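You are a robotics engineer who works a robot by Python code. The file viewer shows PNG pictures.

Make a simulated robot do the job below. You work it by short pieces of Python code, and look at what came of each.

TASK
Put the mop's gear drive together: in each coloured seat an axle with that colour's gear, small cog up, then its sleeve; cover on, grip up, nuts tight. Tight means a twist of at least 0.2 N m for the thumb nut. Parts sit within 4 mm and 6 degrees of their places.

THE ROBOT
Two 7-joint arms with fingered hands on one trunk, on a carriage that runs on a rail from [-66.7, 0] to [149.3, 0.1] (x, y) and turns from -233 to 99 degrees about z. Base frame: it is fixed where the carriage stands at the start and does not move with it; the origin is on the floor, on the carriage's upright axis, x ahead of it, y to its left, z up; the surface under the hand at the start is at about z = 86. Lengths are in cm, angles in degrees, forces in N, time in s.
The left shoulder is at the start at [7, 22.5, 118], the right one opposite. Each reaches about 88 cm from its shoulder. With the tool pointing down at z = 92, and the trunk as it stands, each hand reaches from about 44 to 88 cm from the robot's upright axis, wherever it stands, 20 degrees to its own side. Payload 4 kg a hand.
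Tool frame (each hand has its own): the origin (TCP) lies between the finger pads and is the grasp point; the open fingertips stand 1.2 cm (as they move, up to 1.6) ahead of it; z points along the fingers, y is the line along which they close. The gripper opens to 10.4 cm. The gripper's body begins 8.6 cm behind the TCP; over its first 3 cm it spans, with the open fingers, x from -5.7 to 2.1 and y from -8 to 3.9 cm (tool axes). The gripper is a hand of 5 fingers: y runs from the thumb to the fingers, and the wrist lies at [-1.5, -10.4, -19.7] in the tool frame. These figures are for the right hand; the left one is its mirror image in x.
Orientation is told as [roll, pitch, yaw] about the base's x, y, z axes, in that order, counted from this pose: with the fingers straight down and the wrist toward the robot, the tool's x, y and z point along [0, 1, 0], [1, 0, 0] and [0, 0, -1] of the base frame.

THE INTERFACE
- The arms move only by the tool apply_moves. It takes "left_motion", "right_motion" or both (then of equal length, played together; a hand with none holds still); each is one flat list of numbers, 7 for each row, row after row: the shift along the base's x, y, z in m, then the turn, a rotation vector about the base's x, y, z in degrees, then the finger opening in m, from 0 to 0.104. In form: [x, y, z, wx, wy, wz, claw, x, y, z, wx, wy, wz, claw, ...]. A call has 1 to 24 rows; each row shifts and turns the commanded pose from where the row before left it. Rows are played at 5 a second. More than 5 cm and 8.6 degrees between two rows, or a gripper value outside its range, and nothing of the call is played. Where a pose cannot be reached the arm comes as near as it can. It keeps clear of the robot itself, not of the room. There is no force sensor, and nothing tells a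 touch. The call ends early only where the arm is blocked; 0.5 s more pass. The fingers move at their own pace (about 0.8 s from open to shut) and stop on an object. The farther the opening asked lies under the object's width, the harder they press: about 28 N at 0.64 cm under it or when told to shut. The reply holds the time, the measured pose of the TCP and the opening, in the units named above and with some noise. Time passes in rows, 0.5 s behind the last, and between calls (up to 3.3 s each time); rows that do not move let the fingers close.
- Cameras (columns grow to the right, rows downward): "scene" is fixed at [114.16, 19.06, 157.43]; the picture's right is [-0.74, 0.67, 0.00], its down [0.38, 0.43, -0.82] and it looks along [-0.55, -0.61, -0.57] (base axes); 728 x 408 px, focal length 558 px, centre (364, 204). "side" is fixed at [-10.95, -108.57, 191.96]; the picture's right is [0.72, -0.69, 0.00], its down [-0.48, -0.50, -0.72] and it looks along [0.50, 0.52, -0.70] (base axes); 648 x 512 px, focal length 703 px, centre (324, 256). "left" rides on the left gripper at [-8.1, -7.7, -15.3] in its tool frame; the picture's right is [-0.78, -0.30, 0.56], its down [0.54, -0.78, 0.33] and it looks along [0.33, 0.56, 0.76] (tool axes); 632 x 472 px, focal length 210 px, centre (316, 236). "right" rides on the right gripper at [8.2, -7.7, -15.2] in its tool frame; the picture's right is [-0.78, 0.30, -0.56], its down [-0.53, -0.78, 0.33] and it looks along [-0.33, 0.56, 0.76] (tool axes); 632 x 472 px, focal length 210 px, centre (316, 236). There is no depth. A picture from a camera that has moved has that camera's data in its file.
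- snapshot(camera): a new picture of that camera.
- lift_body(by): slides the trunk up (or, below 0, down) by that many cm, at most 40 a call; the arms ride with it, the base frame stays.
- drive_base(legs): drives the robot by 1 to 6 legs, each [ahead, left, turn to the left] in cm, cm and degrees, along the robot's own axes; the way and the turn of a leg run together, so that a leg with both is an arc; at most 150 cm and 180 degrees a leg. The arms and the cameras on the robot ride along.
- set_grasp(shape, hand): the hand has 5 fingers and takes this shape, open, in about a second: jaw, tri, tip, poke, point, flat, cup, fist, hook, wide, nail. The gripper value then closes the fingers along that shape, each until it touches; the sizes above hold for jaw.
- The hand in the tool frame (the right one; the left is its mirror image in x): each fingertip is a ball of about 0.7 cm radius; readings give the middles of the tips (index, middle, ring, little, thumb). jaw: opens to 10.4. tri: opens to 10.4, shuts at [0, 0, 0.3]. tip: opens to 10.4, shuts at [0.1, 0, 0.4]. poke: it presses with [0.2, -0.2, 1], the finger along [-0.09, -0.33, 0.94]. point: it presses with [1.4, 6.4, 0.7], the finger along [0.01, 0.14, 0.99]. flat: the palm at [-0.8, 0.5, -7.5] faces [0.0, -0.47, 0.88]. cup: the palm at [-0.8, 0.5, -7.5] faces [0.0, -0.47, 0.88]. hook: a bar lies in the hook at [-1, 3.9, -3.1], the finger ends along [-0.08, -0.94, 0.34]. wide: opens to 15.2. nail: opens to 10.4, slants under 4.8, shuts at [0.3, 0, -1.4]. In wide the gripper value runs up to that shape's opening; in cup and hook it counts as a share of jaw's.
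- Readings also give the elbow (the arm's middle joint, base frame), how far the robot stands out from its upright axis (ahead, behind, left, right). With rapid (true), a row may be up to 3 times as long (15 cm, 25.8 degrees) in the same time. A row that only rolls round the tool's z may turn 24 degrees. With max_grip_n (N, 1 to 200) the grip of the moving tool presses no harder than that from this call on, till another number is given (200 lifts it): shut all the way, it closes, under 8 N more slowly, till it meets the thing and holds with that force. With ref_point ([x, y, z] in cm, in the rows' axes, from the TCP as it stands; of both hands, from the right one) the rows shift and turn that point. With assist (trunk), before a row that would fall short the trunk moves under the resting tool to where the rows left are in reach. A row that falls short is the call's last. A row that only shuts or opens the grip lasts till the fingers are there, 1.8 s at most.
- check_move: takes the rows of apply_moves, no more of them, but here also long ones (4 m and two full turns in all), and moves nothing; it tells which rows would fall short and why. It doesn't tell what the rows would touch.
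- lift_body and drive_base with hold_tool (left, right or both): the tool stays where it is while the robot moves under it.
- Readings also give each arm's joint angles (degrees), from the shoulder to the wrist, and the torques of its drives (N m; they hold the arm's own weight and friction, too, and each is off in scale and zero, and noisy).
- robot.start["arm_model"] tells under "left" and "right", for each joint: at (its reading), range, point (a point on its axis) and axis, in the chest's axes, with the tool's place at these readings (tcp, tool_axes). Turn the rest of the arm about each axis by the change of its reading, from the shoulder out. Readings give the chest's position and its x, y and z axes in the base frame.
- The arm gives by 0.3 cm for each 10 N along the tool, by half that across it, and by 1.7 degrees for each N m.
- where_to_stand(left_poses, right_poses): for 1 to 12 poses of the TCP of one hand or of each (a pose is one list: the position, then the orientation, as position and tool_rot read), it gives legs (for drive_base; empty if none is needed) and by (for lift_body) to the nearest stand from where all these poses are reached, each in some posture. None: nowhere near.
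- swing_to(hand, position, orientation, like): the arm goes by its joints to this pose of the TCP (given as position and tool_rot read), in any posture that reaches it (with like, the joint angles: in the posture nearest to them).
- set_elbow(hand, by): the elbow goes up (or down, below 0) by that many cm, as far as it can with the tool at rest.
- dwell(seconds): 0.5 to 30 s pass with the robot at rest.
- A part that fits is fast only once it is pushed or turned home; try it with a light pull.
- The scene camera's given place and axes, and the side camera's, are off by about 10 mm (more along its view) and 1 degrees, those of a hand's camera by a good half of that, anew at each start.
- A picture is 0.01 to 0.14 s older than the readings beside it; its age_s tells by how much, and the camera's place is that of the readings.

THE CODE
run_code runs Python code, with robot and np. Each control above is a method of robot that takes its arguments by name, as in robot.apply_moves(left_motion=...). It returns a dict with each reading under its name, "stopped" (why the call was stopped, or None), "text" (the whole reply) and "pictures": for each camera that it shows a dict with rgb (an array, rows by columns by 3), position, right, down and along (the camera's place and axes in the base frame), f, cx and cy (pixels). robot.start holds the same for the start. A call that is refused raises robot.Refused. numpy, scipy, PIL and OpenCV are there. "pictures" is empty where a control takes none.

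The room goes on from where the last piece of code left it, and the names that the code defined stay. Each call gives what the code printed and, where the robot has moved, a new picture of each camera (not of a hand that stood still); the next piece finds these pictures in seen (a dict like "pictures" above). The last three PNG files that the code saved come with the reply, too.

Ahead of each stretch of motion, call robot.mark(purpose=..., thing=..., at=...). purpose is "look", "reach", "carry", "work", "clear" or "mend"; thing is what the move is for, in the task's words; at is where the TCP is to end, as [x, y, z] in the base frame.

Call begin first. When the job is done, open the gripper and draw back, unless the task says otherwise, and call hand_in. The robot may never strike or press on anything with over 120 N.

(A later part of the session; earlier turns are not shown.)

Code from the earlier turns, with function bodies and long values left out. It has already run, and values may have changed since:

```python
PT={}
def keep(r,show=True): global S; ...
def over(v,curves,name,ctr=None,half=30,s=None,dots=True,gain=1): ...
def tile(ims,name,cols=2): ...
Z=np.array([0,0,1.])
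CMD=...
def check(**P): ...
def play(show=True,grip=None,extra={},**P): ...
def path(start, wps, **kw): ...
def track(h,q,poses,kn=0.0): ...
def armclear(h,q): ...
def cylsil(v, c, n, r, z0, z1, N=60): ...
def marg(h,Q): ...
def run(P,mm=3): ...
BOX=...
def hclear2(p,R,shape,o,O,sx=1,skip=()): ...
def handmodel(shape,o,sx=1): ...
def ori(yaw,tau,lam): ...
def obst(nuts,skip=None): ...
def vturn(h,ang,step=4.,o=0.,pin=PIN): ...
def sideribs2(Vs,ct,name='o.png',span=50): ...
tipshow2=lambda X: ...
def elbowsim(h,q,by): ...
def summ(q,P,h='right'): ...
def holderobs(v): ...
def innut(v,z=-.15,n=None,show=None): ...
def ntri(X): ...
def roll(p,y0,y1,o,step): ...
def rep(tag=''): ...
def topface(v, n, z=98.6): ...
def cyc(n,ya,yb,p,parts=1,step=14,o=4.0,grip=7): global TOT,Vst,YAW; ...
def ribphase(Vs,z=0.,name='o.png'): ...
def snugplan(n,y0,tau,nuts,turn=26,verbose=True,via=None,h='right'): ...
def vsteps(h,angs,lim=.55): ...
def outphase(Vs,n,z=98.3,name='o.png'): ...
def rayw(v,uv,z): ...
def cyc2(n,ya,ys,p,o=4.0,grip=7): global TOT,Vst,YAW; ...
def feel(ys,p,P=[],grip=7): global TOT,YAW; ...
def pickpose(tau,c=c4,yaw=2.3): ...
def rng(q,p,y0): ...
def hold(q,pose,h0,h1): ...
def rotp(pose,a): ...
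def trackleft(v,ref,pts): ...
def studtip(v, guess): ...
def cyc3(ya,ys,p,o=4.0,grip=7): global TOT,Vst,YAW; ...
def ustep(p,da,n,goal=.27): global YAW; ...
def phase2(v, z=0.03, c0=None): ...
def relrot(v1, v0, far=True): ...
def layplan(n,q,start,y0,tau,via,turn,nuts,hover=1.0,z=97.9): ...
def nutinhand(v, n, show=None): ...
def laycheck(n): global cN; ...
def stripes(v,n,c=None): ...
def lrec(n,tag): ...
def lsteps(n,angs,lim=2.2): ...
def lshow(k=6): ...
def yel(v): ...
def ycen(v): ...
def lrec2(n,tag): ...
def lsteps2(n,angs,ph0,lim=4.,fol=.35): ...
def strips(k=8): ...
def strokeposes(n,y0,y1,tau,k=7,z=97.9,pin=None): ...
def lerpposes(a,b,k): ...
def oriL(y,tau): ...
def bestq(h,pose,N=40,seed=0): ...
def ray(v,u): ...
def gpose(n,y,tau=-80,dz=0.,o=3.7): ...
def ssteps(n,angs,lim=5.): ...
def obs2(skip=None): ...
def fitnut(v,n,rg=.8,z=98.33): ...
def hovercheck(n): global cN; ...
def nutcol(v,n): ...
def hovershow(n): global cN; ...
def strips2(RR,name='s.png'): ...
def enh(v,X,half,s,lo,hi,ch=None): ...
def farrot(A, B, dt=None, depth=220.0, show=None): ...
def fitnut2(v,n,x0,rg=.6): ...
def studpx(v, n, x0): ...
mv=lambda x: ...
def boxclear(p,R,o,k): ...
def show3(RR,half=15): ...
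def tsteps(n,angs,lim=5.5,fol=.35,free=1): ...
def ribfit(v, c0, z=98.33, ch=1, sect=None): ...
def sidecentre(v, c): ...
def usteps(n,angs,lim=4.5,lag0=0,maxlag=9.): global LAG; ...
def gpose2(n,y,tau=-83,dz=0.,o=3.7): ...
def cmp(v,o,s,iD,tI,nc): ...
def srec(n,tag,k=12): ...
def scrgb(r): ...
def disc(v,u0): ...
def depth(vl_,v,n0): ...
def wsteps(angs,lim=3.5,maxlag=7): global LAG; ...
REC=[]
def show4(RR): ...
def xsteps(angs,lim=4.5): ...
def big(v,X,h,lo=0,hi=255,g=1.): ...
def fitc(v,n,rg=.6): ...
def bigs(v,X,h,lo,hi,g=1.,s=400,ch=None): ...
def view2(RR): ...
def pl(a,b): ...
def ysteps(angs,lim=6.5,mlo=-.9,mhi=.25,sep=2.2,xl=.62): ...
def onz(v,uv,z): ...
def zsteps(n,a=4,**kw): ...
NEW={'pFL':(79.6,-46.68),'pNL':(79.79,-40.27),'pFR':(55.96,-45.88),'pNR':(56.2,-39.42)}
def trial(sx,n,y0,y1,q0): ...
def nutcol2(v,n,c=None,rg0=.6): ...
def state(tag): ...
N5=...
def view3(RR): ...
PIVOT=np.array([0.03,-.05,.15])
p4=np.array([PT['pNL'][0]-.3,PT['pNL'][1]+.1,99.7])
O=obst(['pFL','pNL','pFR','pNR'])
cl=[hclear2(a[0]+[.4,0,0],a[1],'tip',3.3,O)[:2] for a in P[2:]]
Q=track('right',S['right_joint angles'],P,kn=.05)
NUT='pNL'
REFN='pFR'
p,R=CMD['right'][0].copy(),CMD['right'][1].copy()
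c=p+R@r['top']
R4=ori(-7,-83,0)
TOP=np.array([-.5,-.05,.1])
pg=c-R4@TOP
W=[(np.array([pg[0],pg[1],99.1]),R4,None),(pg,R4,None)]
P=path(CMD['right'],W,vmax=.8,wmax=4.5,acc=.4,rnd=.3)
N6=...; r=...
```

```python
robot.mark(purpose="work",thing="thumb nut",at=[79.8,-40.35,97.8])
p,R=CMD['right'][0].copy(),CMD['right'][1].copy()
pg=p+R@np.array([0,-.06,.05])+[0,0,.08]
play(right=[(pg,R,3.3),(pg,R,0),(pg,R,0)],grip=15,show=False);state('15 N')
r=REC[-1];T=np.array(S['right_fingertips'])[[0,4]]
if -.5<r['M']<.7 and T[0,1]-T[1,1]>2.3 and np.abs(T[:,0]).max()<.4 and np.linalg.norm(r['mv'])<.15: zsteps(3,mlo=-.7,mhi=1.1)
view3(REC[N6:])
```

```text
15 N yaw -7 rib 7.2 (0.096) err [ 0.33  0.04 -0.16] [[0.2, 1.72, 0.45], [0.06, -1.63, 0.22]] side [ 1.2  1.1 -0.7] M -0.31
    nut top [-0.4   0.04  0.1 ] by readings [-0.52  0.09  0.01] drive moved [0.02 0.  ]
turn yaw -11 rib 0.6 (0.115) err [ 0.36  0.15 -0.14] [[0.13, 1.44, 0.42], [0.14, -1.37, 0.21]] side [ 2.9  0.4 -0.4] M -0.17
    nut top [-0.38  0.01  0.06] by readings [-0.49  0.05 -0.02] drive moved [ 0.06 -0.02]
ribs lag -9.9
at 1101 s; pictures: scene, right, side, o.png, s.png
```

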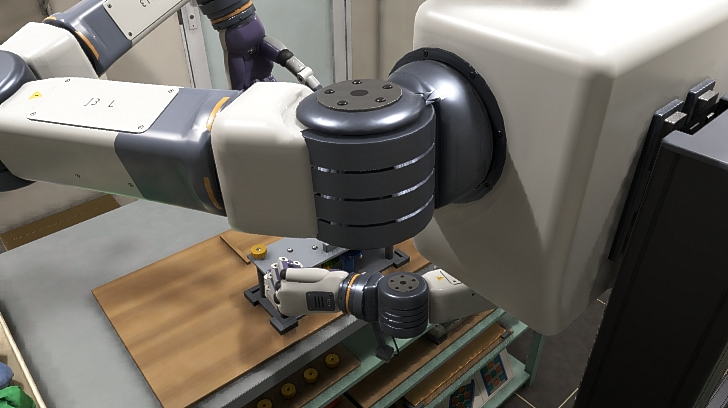

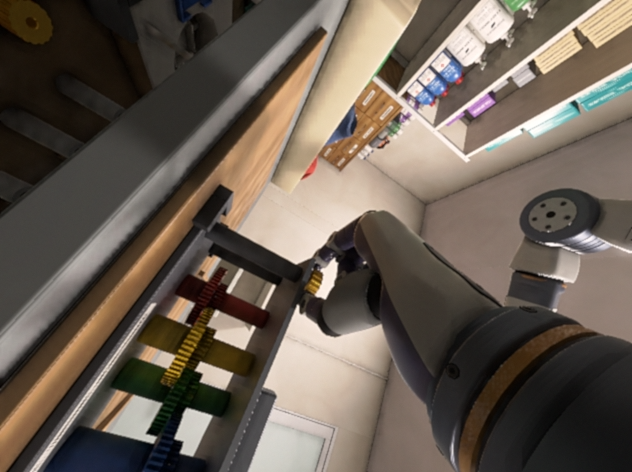

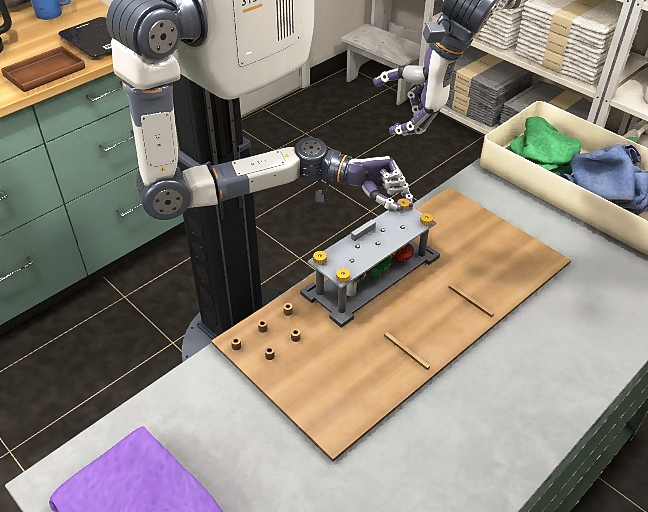

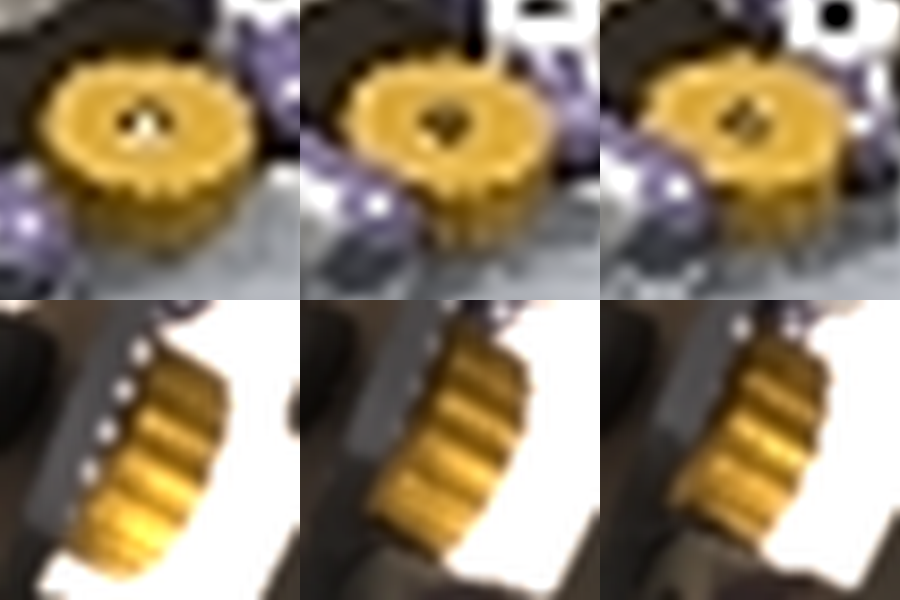

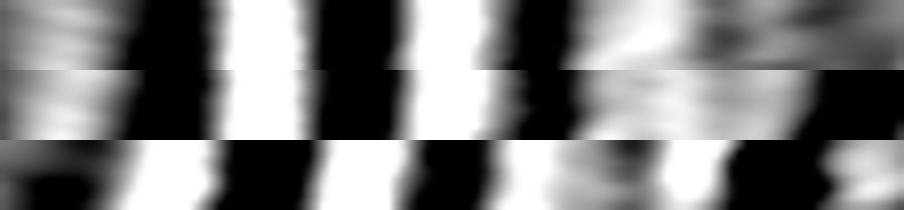

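```python
PIVOT=np.array([0.03,0.,.1])
zsteps(3,mlo=-.7,mhi=1.1)
view3(REC[-5:])
```

```text
turn yaw -15 rib 2.4 (0.089) err [ 0.34 -0.05 -0.04] [[0.1, 1.22, 0.28], [-0.13, -1.58, 0.24]] side [ 2.1 -0.3  0. ] M 0.04
    nut top [-0.45 -0.11  0.04] by readings [-0.56  0.04 -0.09] drive moved [-0.04  0.08]
turn yaw -19 rib 3.0 (0.121) err [ 0.3  -0.02 -0.1 ] [[0.11, 1.21, 0.41], [0.02, -1.27, 0.28]] side [ 0.   0.7 -0.3] M -0.17
    nut top [-0.51 -0.03  0.  ] by readings [-0.61  0.19 -0.16] drive moved [-0.02  0.08]
ribs lag -4.3
at 1104 s; pictures: scene, right, side, o.png, s.png
```

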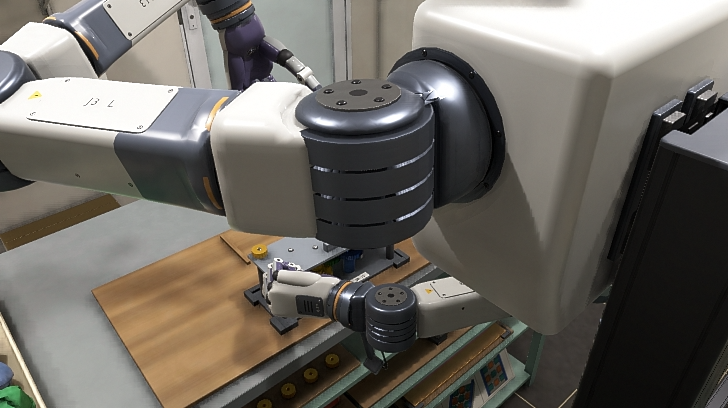

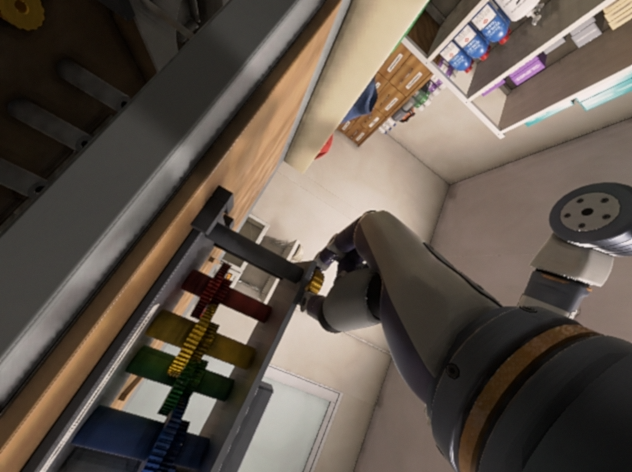

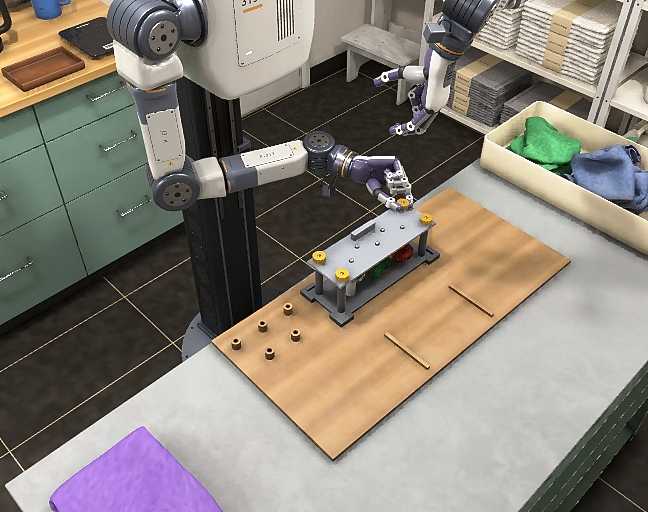

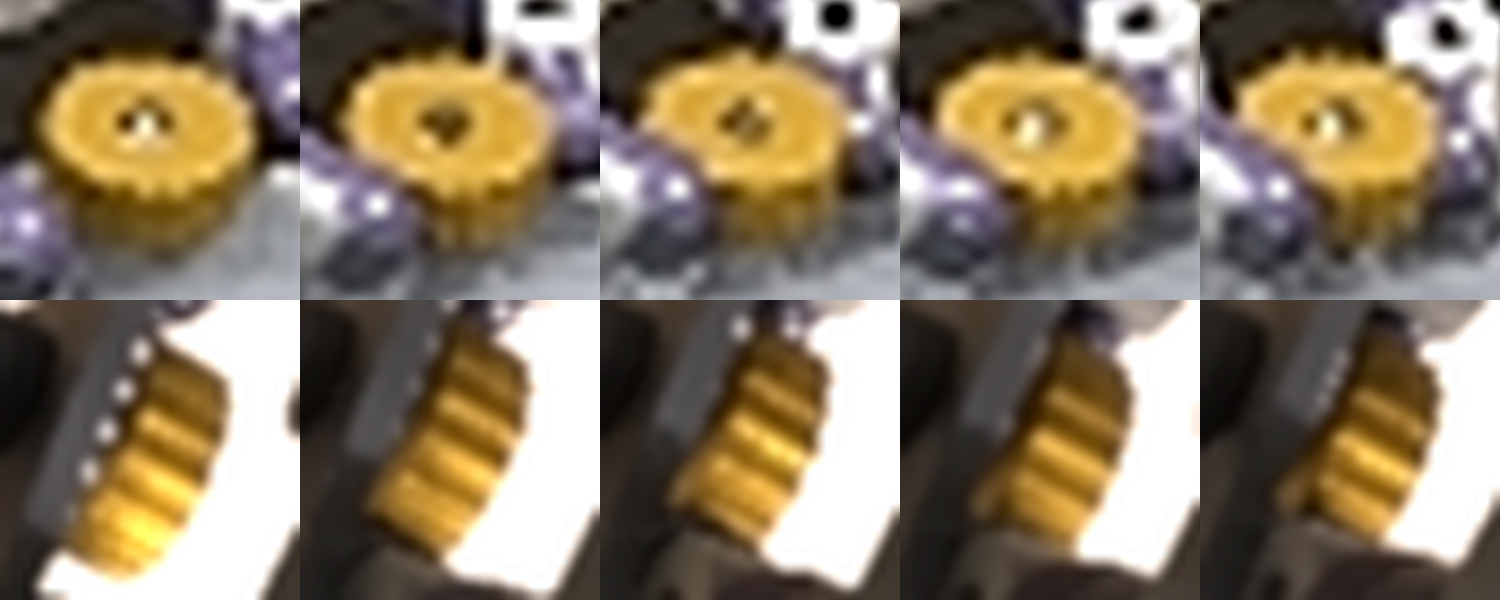

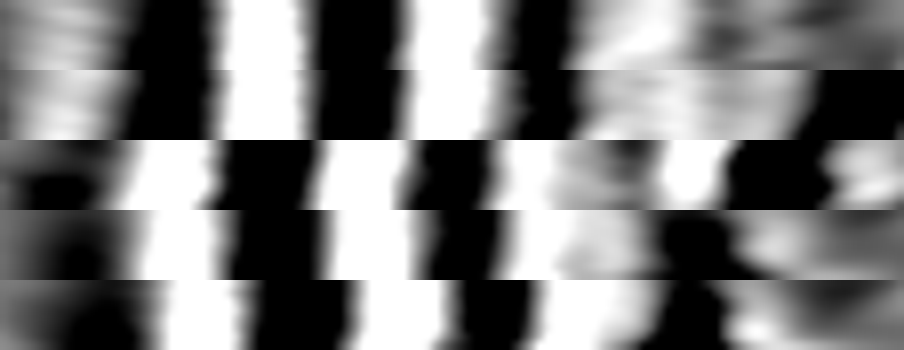

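```python
zsteps(2,mlo=-.7,mhi=1.1)
view3(REC[-5:])
```

```text
turn yaw -23 rib 13.2 (0.057) err [ 0.05 -0.41  0.19] [[0.31, 1.04, 0.3], [-0.02, -1.08, 0.24]] side [ 5.6  3.5 -2.2] M -0.99
    nut top [-0.3   0.19 -0.52] by readings [-0.28  0.18 -0.5 ] drive moved [-0.28  0.3 ]
stop
at 1105 s; pictures: scene, right, side, o.png, s.png
```

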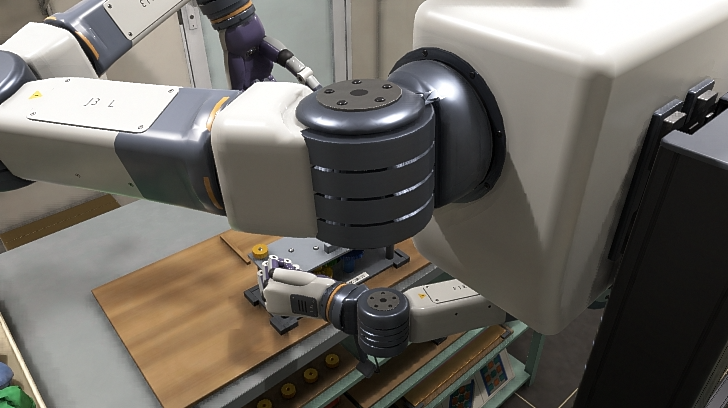

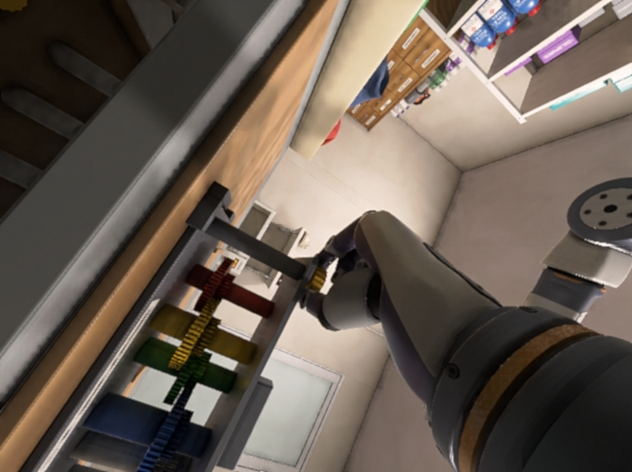

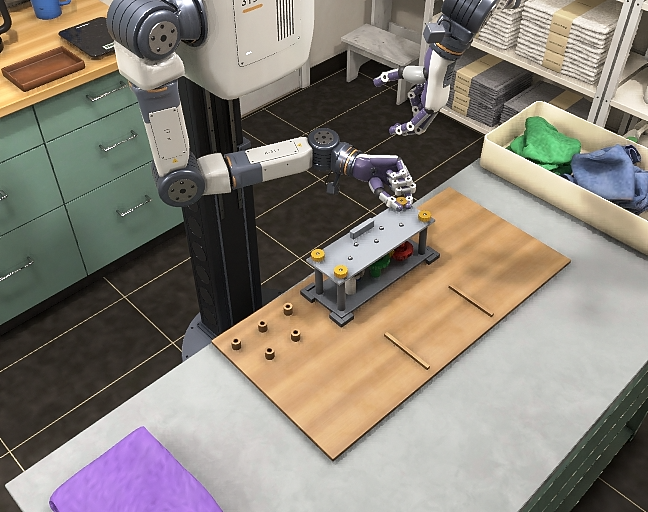

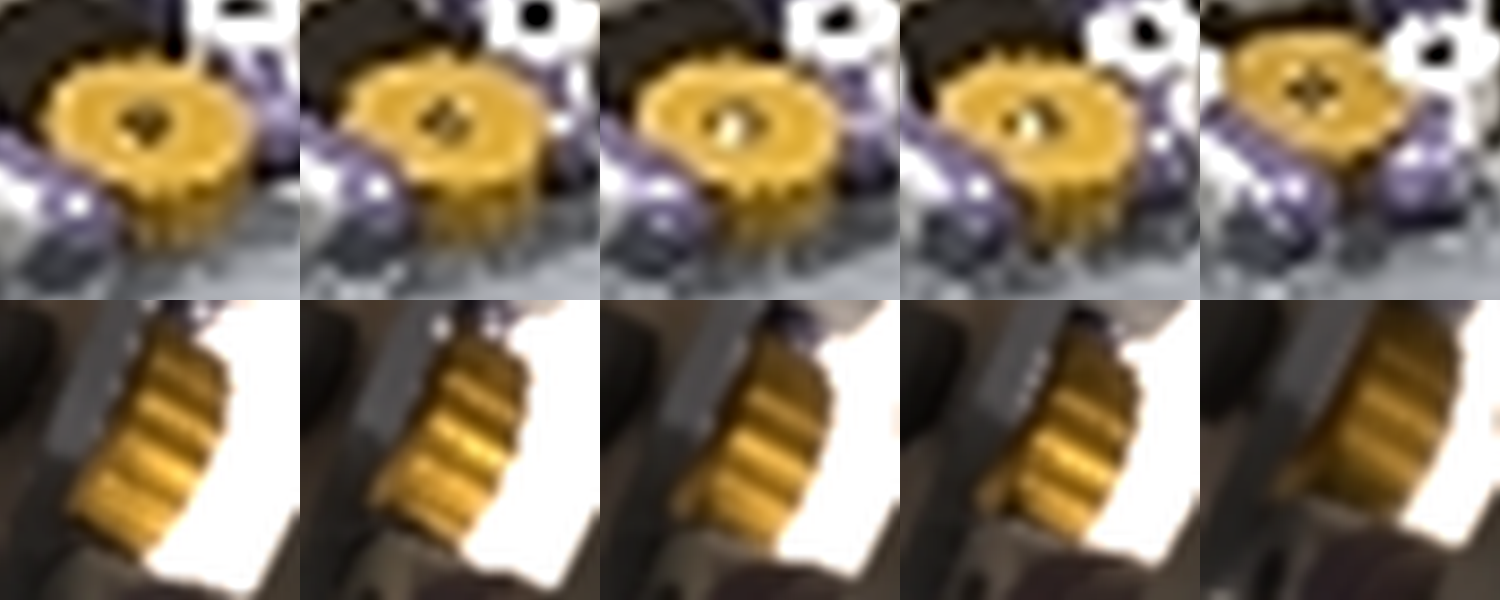

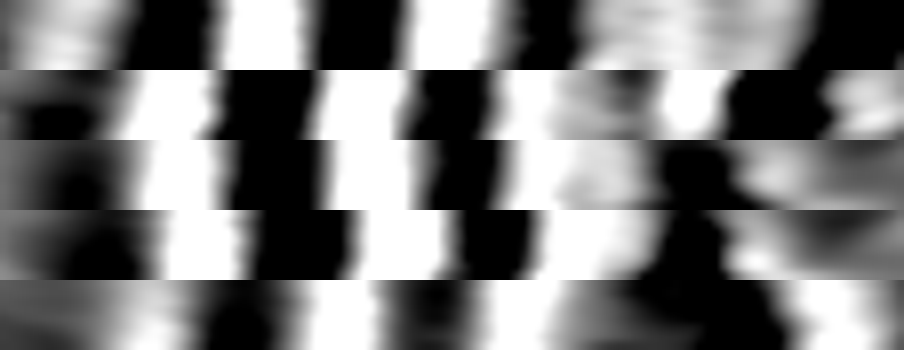

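```python
robot.mark(purpose="mend",thing="thumb nut",at=[79.8,-40.4,97.8])
p,R=CMD['right'][0].copy(),CMD['right'][1].copy()
P=[(p,R,3.3)]+vturn('right',-31,step=6.5,o=3.3,pin=PIVOT)
print(check(right=P)[:60])
play(right=P,show=False);state('open');N7=len(REC)-1
view3([REC[N5],REC[N6],REC[-1]])
print({n:fitc(REC[-1]['vs'],n,.48)[:2].round(2).tolist() for n in NEW})
```

```text
every row is in reach
right fingertips at the last pose, as 
open yaw 8 rib 19.9 (0.095) err [0.26 0.15 0.03] [[-0.02, 2.4, 0.39], [0.0, -2.37, 0.27]] side [-0.7 -0.1  0.1] M 0.06
    nut top [-0.4   0.15  0.03] by readings [-0.45  0.1   0.03] drive moved [0.06 0.06]
{'pFL': [79.68, -46.6], 'pNL': [79.89, -40.19], 'pFR': [56.04, -45.86], 'pNR': [56.28, -39.4]}
at 1108 s; pictures: scene, right, side, o.png, s.png
```

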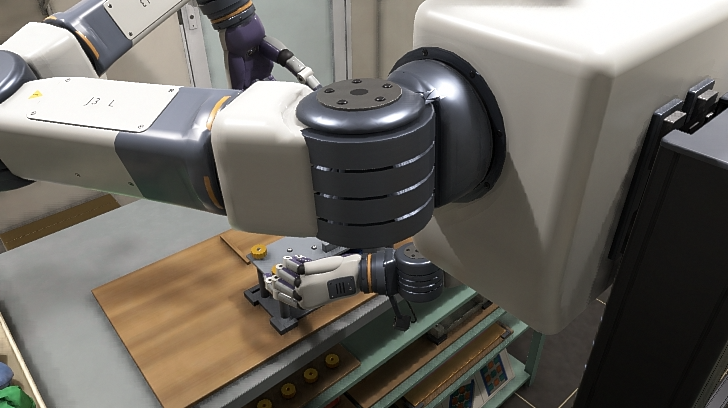

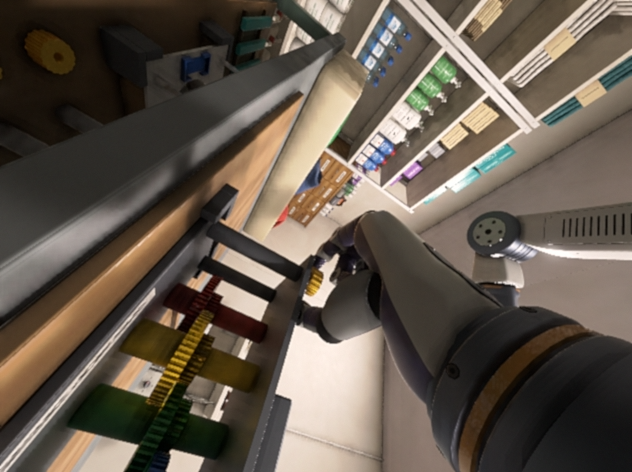

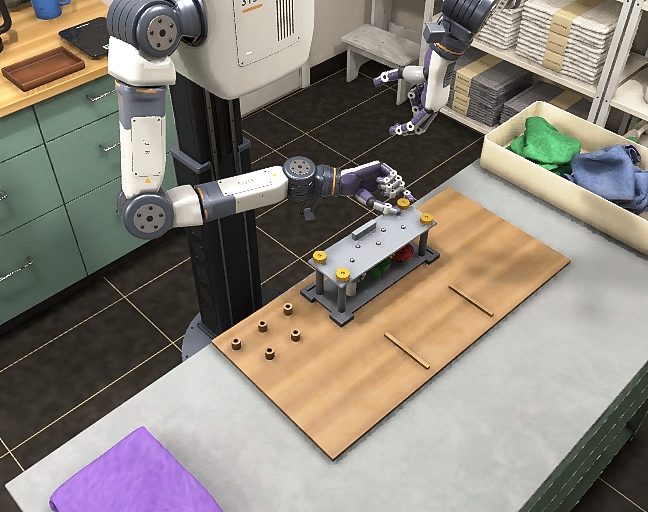

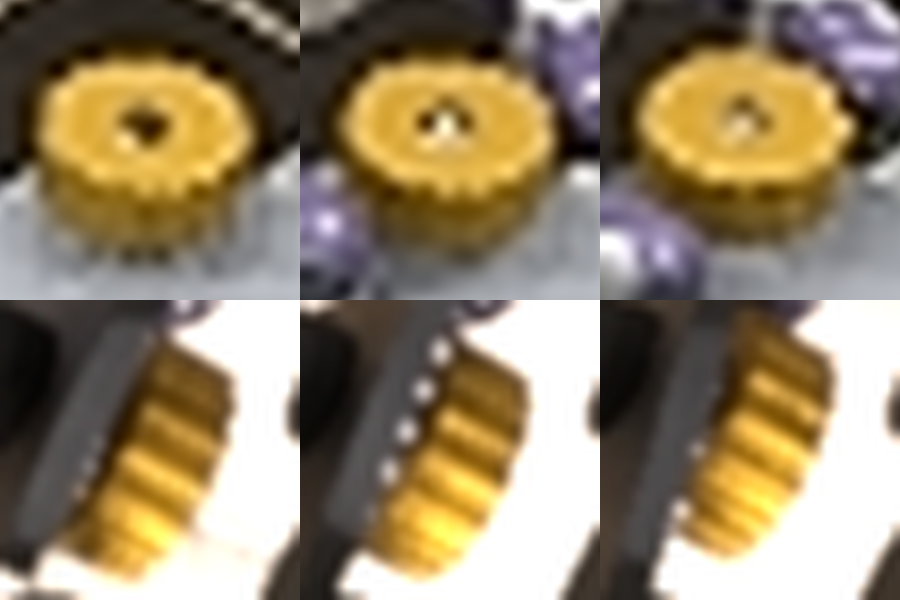

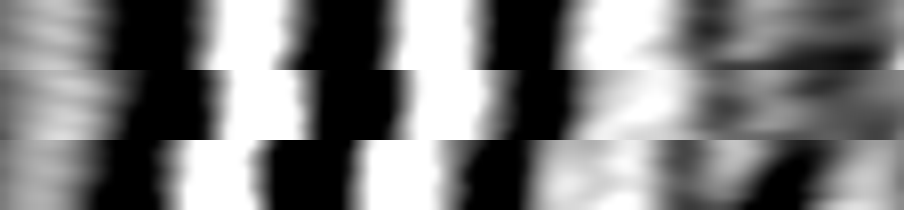

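```python
robot.mark(purpose="work",thing="thumb nut",at=[79.9,-40.3,97.8])
SREF2=fitc(REC[-1]['vs'],REFN,.48)[:2];PT['pNL'][:2]+=[.08,.07];X2=np.array([*PT[NUT][:2],98.0])
r=REC[-1];p,R=CMD['right'][0].copy(),CMD['right'][1].copy()
c=p+R@r['top'];R4=ori(2,-83,0);pg=c-R4@np.array([-.4,-.03,.03]);pg[2]=p[2]-.03;print(pg-p)
play(right=[(pg,R4,3.3),(pg,R4,0),(pg,R4,0)],grip=15,show=False);state('15 N')
view3(REC[N7:])
```

```text
[ 0.19  0.02 -0.03]
15 N yaw 2 rib 0.3 (0.095) err [ 0.17 -0.09 -0.  ] [[0.18, 1.42, 0.4], [-0.02, -1.65, 0.2]] side [ 1.3  0.7 -0.5] M -0.21
    nut top [-0.39 -0.03 -0.1 ] by readings [-0.48  0.15 -0.23] drive moved [-0.02  0.  ]
at 1110 s; pictures: scene, right, side, o.png, s.png
```

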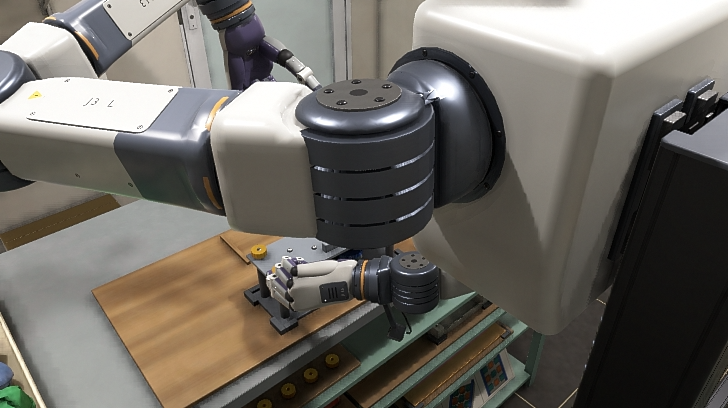

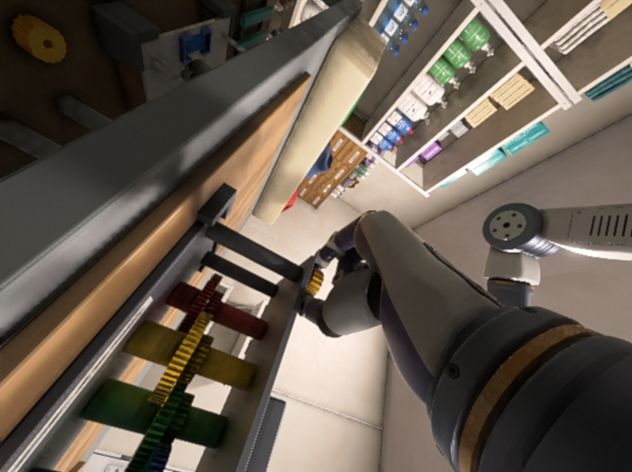

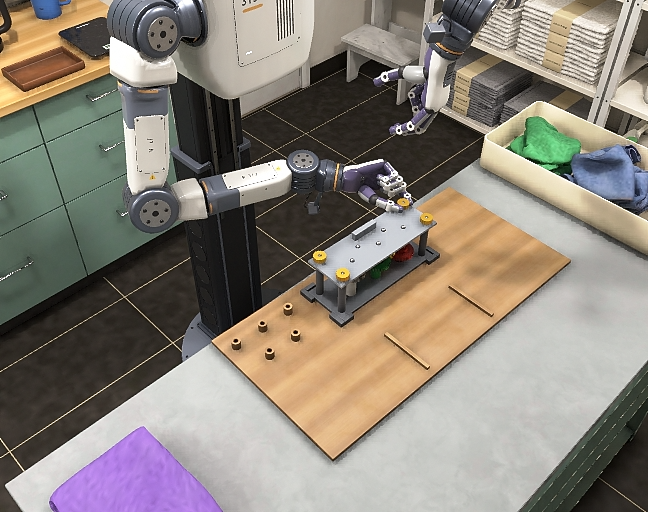

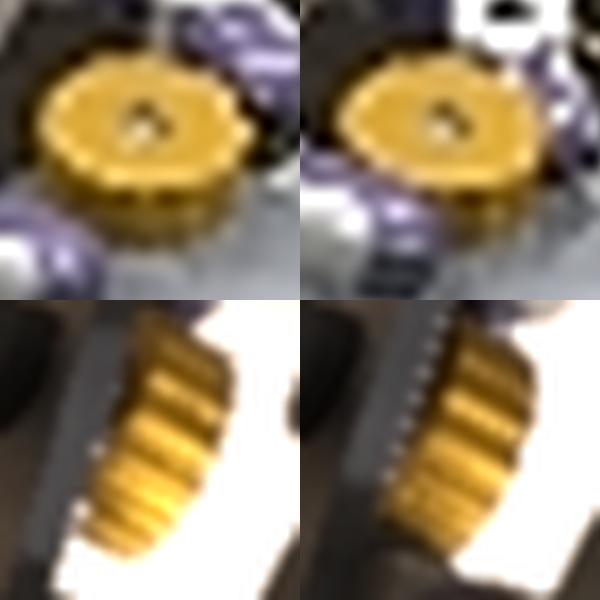

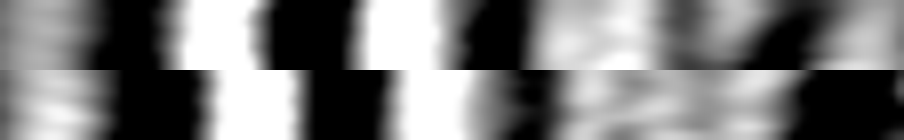

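```python
for k,n in (('cover',None),('bar',None)): print(k,np.round(BOX[k],1))
B0=dict(BOX)
BOX['cover']=(54.7,81.6,-48.2,-37.8,97.0);BOX['bar']=(64.8,71.2,-41.0,-39.2,98.5)
O=obst(['pFL','pNL','pFR','pNR'],'pNL')
r=REC[-1];p,R=CMD['right'][0].copy(),CMD['right'][1].copy()
act=np.array(S['right_position'])
for y in (2,10,18,24.5,30):
    Ry=ori(y,-83,0);X,rr=handmodel('tip',3.3,1);skip=np.where(X[:,2]>-2.0)[0]
    print(y,hclear2(act,Ry,'tip',3.3,O,skip=skip),(act+Ry@np.array([8.2,-7.7,-15.2])).round(1))
c=p+R@np.array([-.4,-.03,.03])
R5=ori(24.5,-83,0);p5=c-R5@np.array([-.4,-.03,.15]);p5[2]=p[2]
P=[(p,R,3.3)]+[(p+(p5-p)*k/4,ori(2+22.5*k/4,-83,0),3.3) for k in range(1,5)]
print(check(right=P)[:60]);print(track('right',S['right_joint angles'],P)[-1].round())
```

```text
cover [ 55.5  82.5 -47.8 -38.1  97. ]
bar [ 66.1  72.1 -40.8 -39.6  98.5]
2 (0.18, 'cover', [-0.0, -3.5, -2.0]) [ 71.5 -24.7  91.6]
10 (0.18, 'cover', [-0.0, -3.5, -2.0]) [ 69.4 -26.   91.6]
18 (0.18, 'cover', [-0.0, -3.5, -2.0]) [ 67.5 -27.6  91.6]
24.5 (0.18, 'cover', [-0.0, -3.5, -2.0]) [ 66.1 -29.   91.6]
30 (0.11, 'cover', [0.0, -3.8, -5.2]) [ 65.1 -30.4  91.6]
every row is in reach
right fingertips at the last pose, as 
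[ 12.  26. -69. 105. -64.  -7.  -0.]
at 1110 s; pictures: scene, side
```

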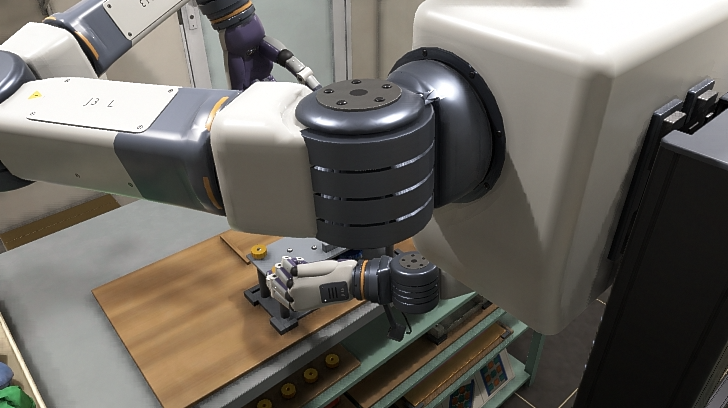

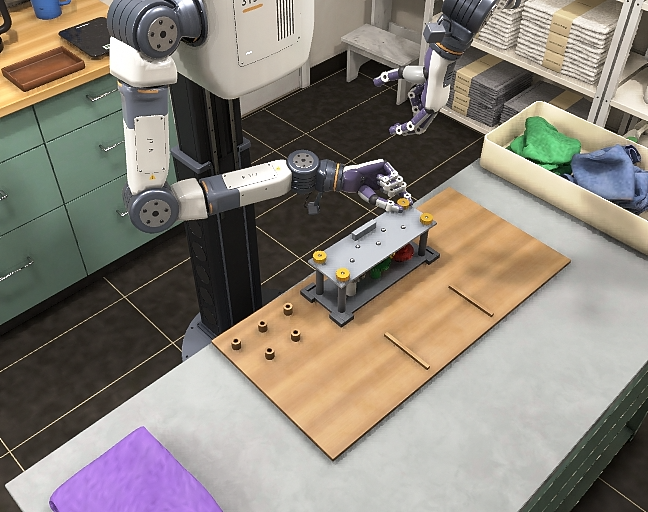

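```python
robot.mark(purpose="work",thing="thumb nut",at=[79.9,-40.3,97.8])
play(right=P,show=False);state('open');N8=len(REC)-1
r=REC[-1];p,R=CMD['right'][0].copy(),CMD['right'][1].copy()
view3([REC[N5],REC[N7+1],r]);print(S['right_position'],S['right_joint angles'])
```

```text
open yaw 25 rib 21.5 (0.065) err [ 0.23  0.17 -0.06] [[0.09, 2.38, 0.39], [0.01, -2.44, 0.18]] side [ 2.3 -0.4  0.1] M 0.05
    nut top [-0.5  -0.05  0.17] by readings [-0.47  0.04  0.15] drive moved [-0.02  0.  ]
[79.76, -40.09, 97.82] [11.9, 26.1, -68.8, 105.0, -64.8, -6.7, -0.2]
at 1112 s; pictures: scene, right, side, o.png, s.png
```

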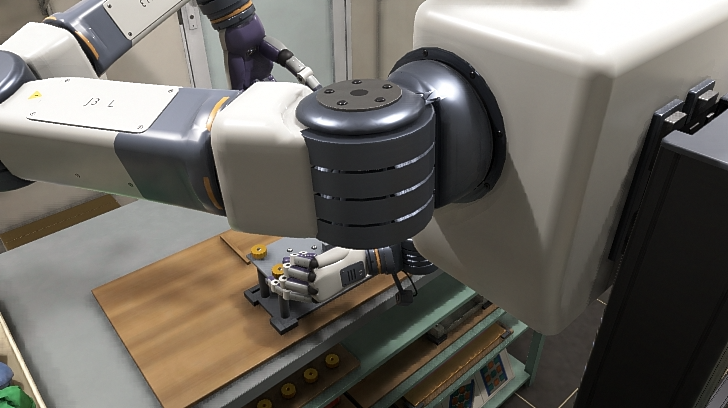

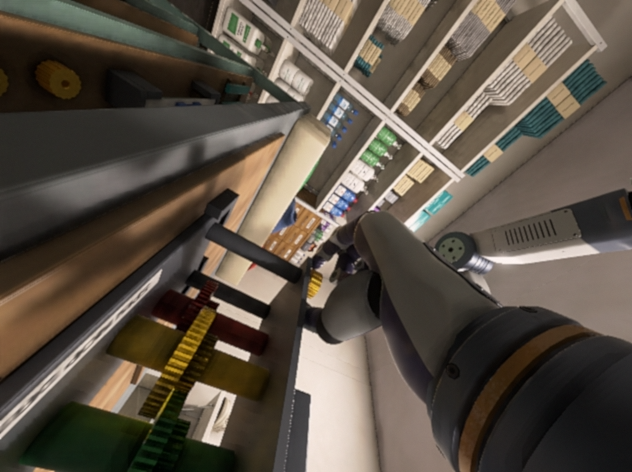

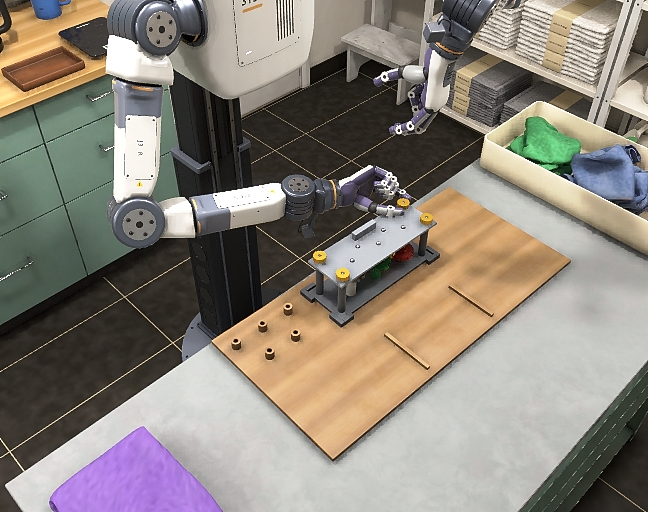

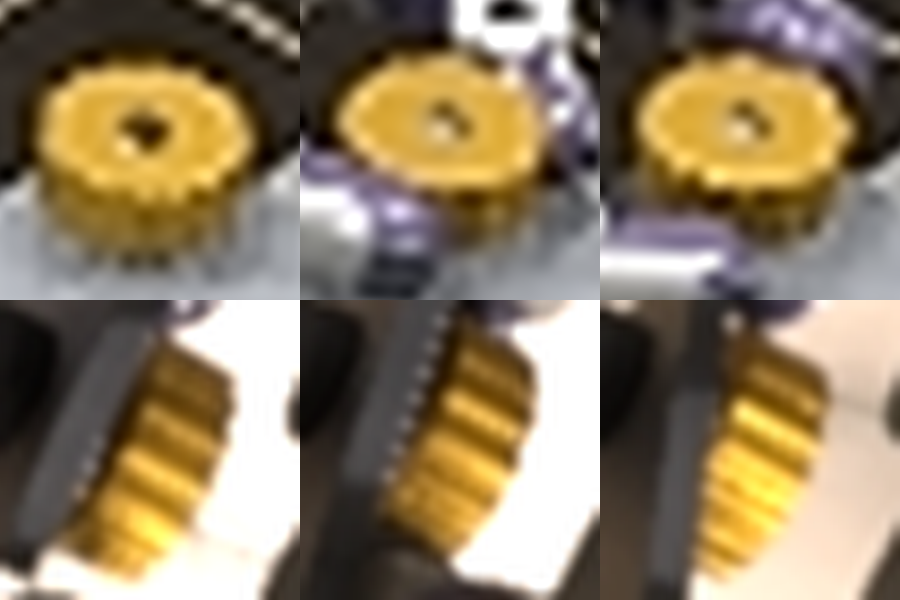

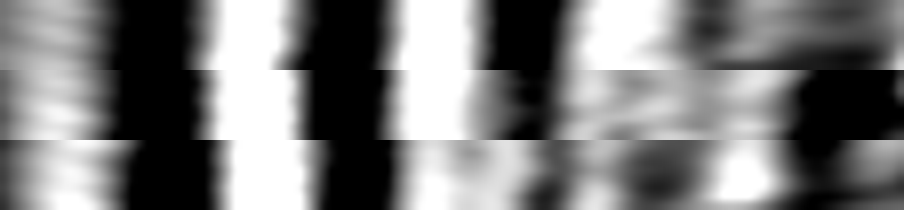

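```python
pg=p+R@np.array([0,0,.05]);pg[2]=p[2]+.02
play(right=[(pg,R,0),(pg,R,0)],grip=15,show=False);state('15 N')
r=REC[-1];T=np.array(S['right_fingertips'])[[0,4]]
PIVOT=np.array([0.03,-.04,.15])
if -.5<r['M']<.8 and 2.3<T[0,1]-T[1,1]<3.0 and np.abs(T[:,0]).max()<.4 and np.linalg.norm(r['mv'])<.15: zsteps(3,mlo=-.7,mhi=1.1)
view3(REC[N8:])
```

```text
15 N yaw 25 rib 20.5 (0.079) err [ 0.44 -0.12 -0.01] [[0.12, 1.21, 0.37], [-0.12, -1.45, 0.25]] side [ 2.1  0.2 -0.3] M -0.10
    nut top [-0.48 -0.1  -0.07] by readings [-0.51  0.07 -0.16] drive moved [-0.04  0.  ]
turn yaw 21 rib 0.2 (0.091) err [ 0.33 -0.1  -0.05] [[0.1, 1.13, 0.34], [0.05, -1.16, 0.23]] side [ 3.   1.4 -0.9] M -0.42
    nut top [-0.43  0.09 -0.3 ] by readings [-0.42  0.06 -0.28] drive moved [-0.02  0.26]
stop
at 1115 s; pictures: scene, right, side, o.png, s.png
```

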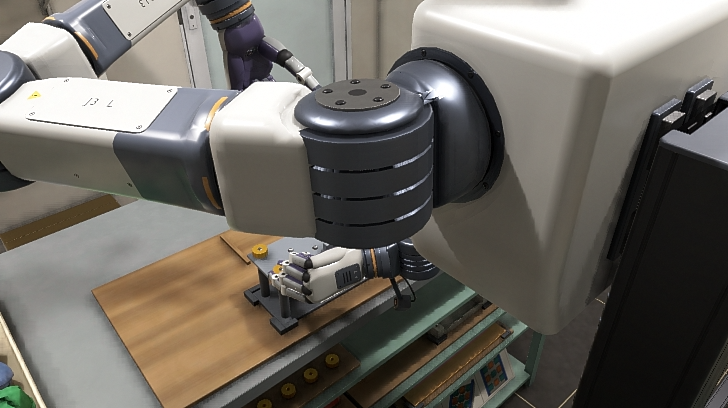

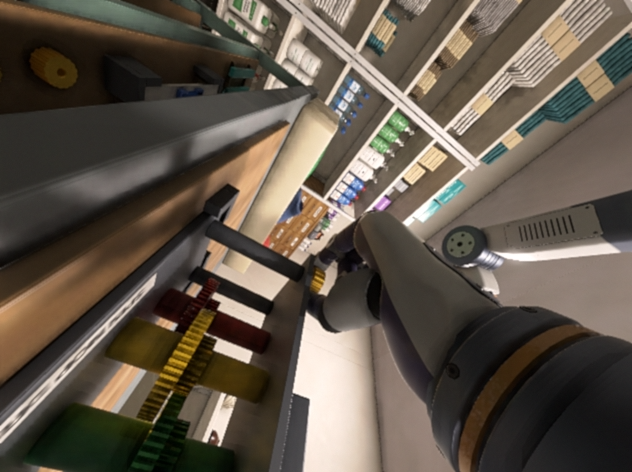

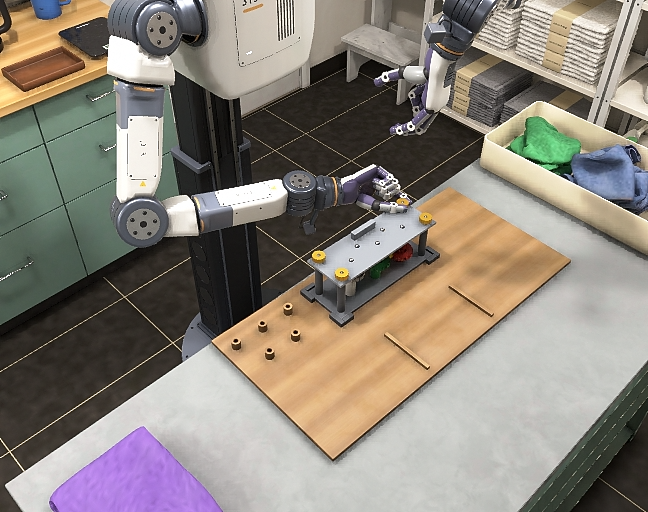

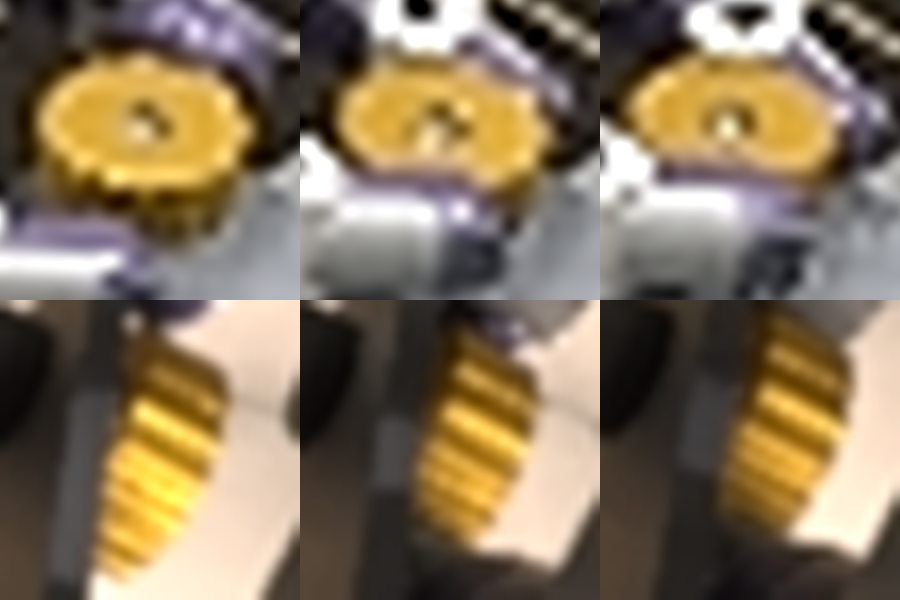

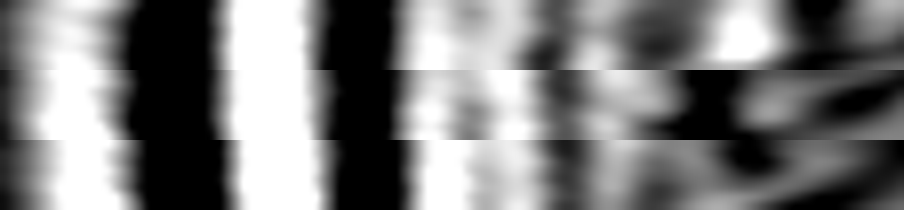

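```python
PIVOT=np.array([0.03,0.,-.1])
P=vturn('right',4,step=2,pin=PIVOT)
zh=P[-1][1][:,2]*[1,1,0];zh/=np.linalg.norm(zh)
P=[(a[0]+.25*zh*(k+1)/len(P),a[1],0) for k,a in enumerate(P)]
play(right=P,show=False);state('turn')
view3(REC[N8:])
```

```text
turn yaw 17 rib 1.1 (0.101) err [ 0.34 -0.27  0.05] [[0.06, 1.12, 0.26], [0.05, -1.16, 0.23]] side [-0.   0.7 -0.4] M -0.17
    nut top [-0.28 -0.06 -0.56] by readings [-0.46  0.06 -0.72] drive moved [-0.1   0.02]
at 1116 s; pictures: scene, right, side, o.png, s.png
```

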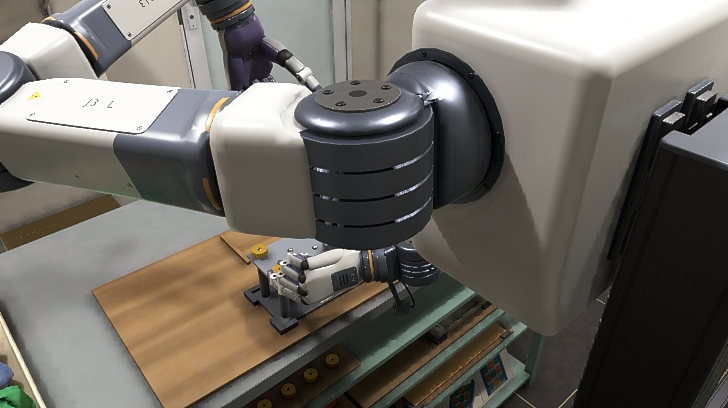

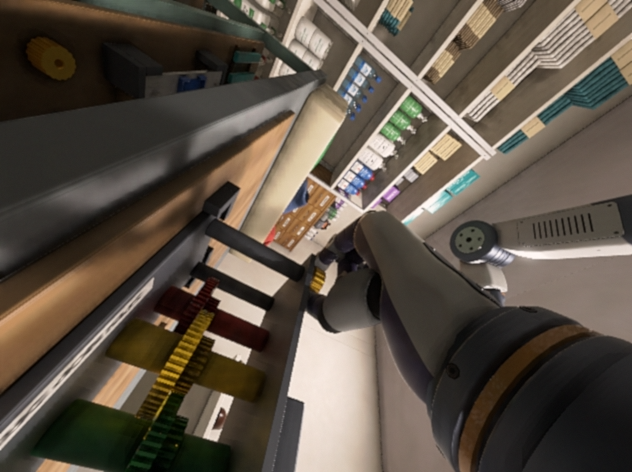

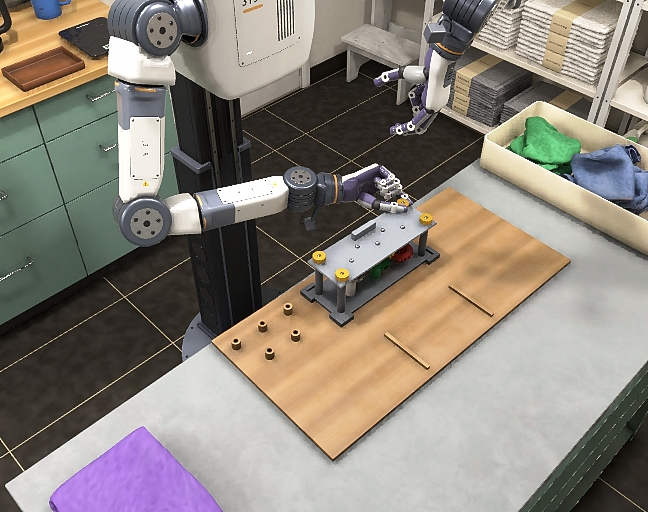

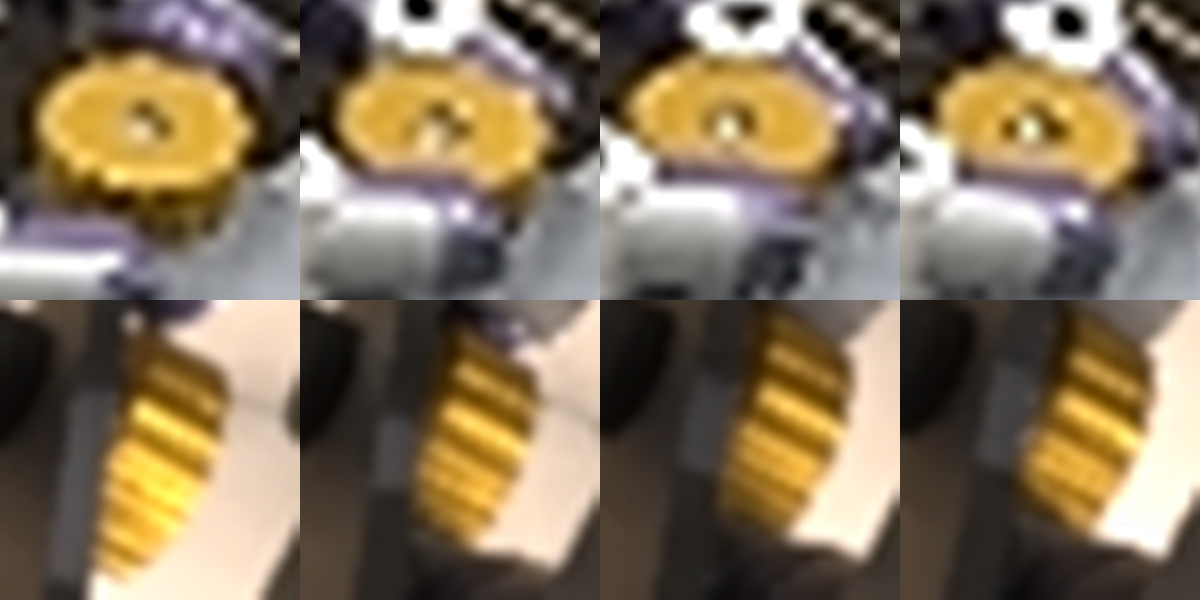

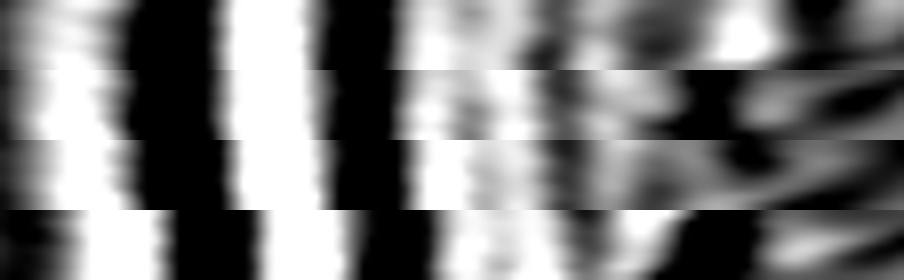

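```python
PIVOT=np.array([0.03,0.,-.35])
ysteps([3],mlo=-.7,mhi=1.1,sep=2.0)
view3(REC[N8:])
```

```text
turn yaw 14 rib 8.9 (0.045) err [ 0.29 -0.38  0.04] [[0.12, 0.88, 0.25], [0.1, -1.04, 0.2]] side [ 4.1  1.6 -1.1] M -0.47
    nut top [-0.11  0.05 -0.73] by readings [-0.13  0.02 -0.73] drive moved [0.1  0.42]
stop
at 1118 s; pictures: scene, right, side, o.png, s.png
```

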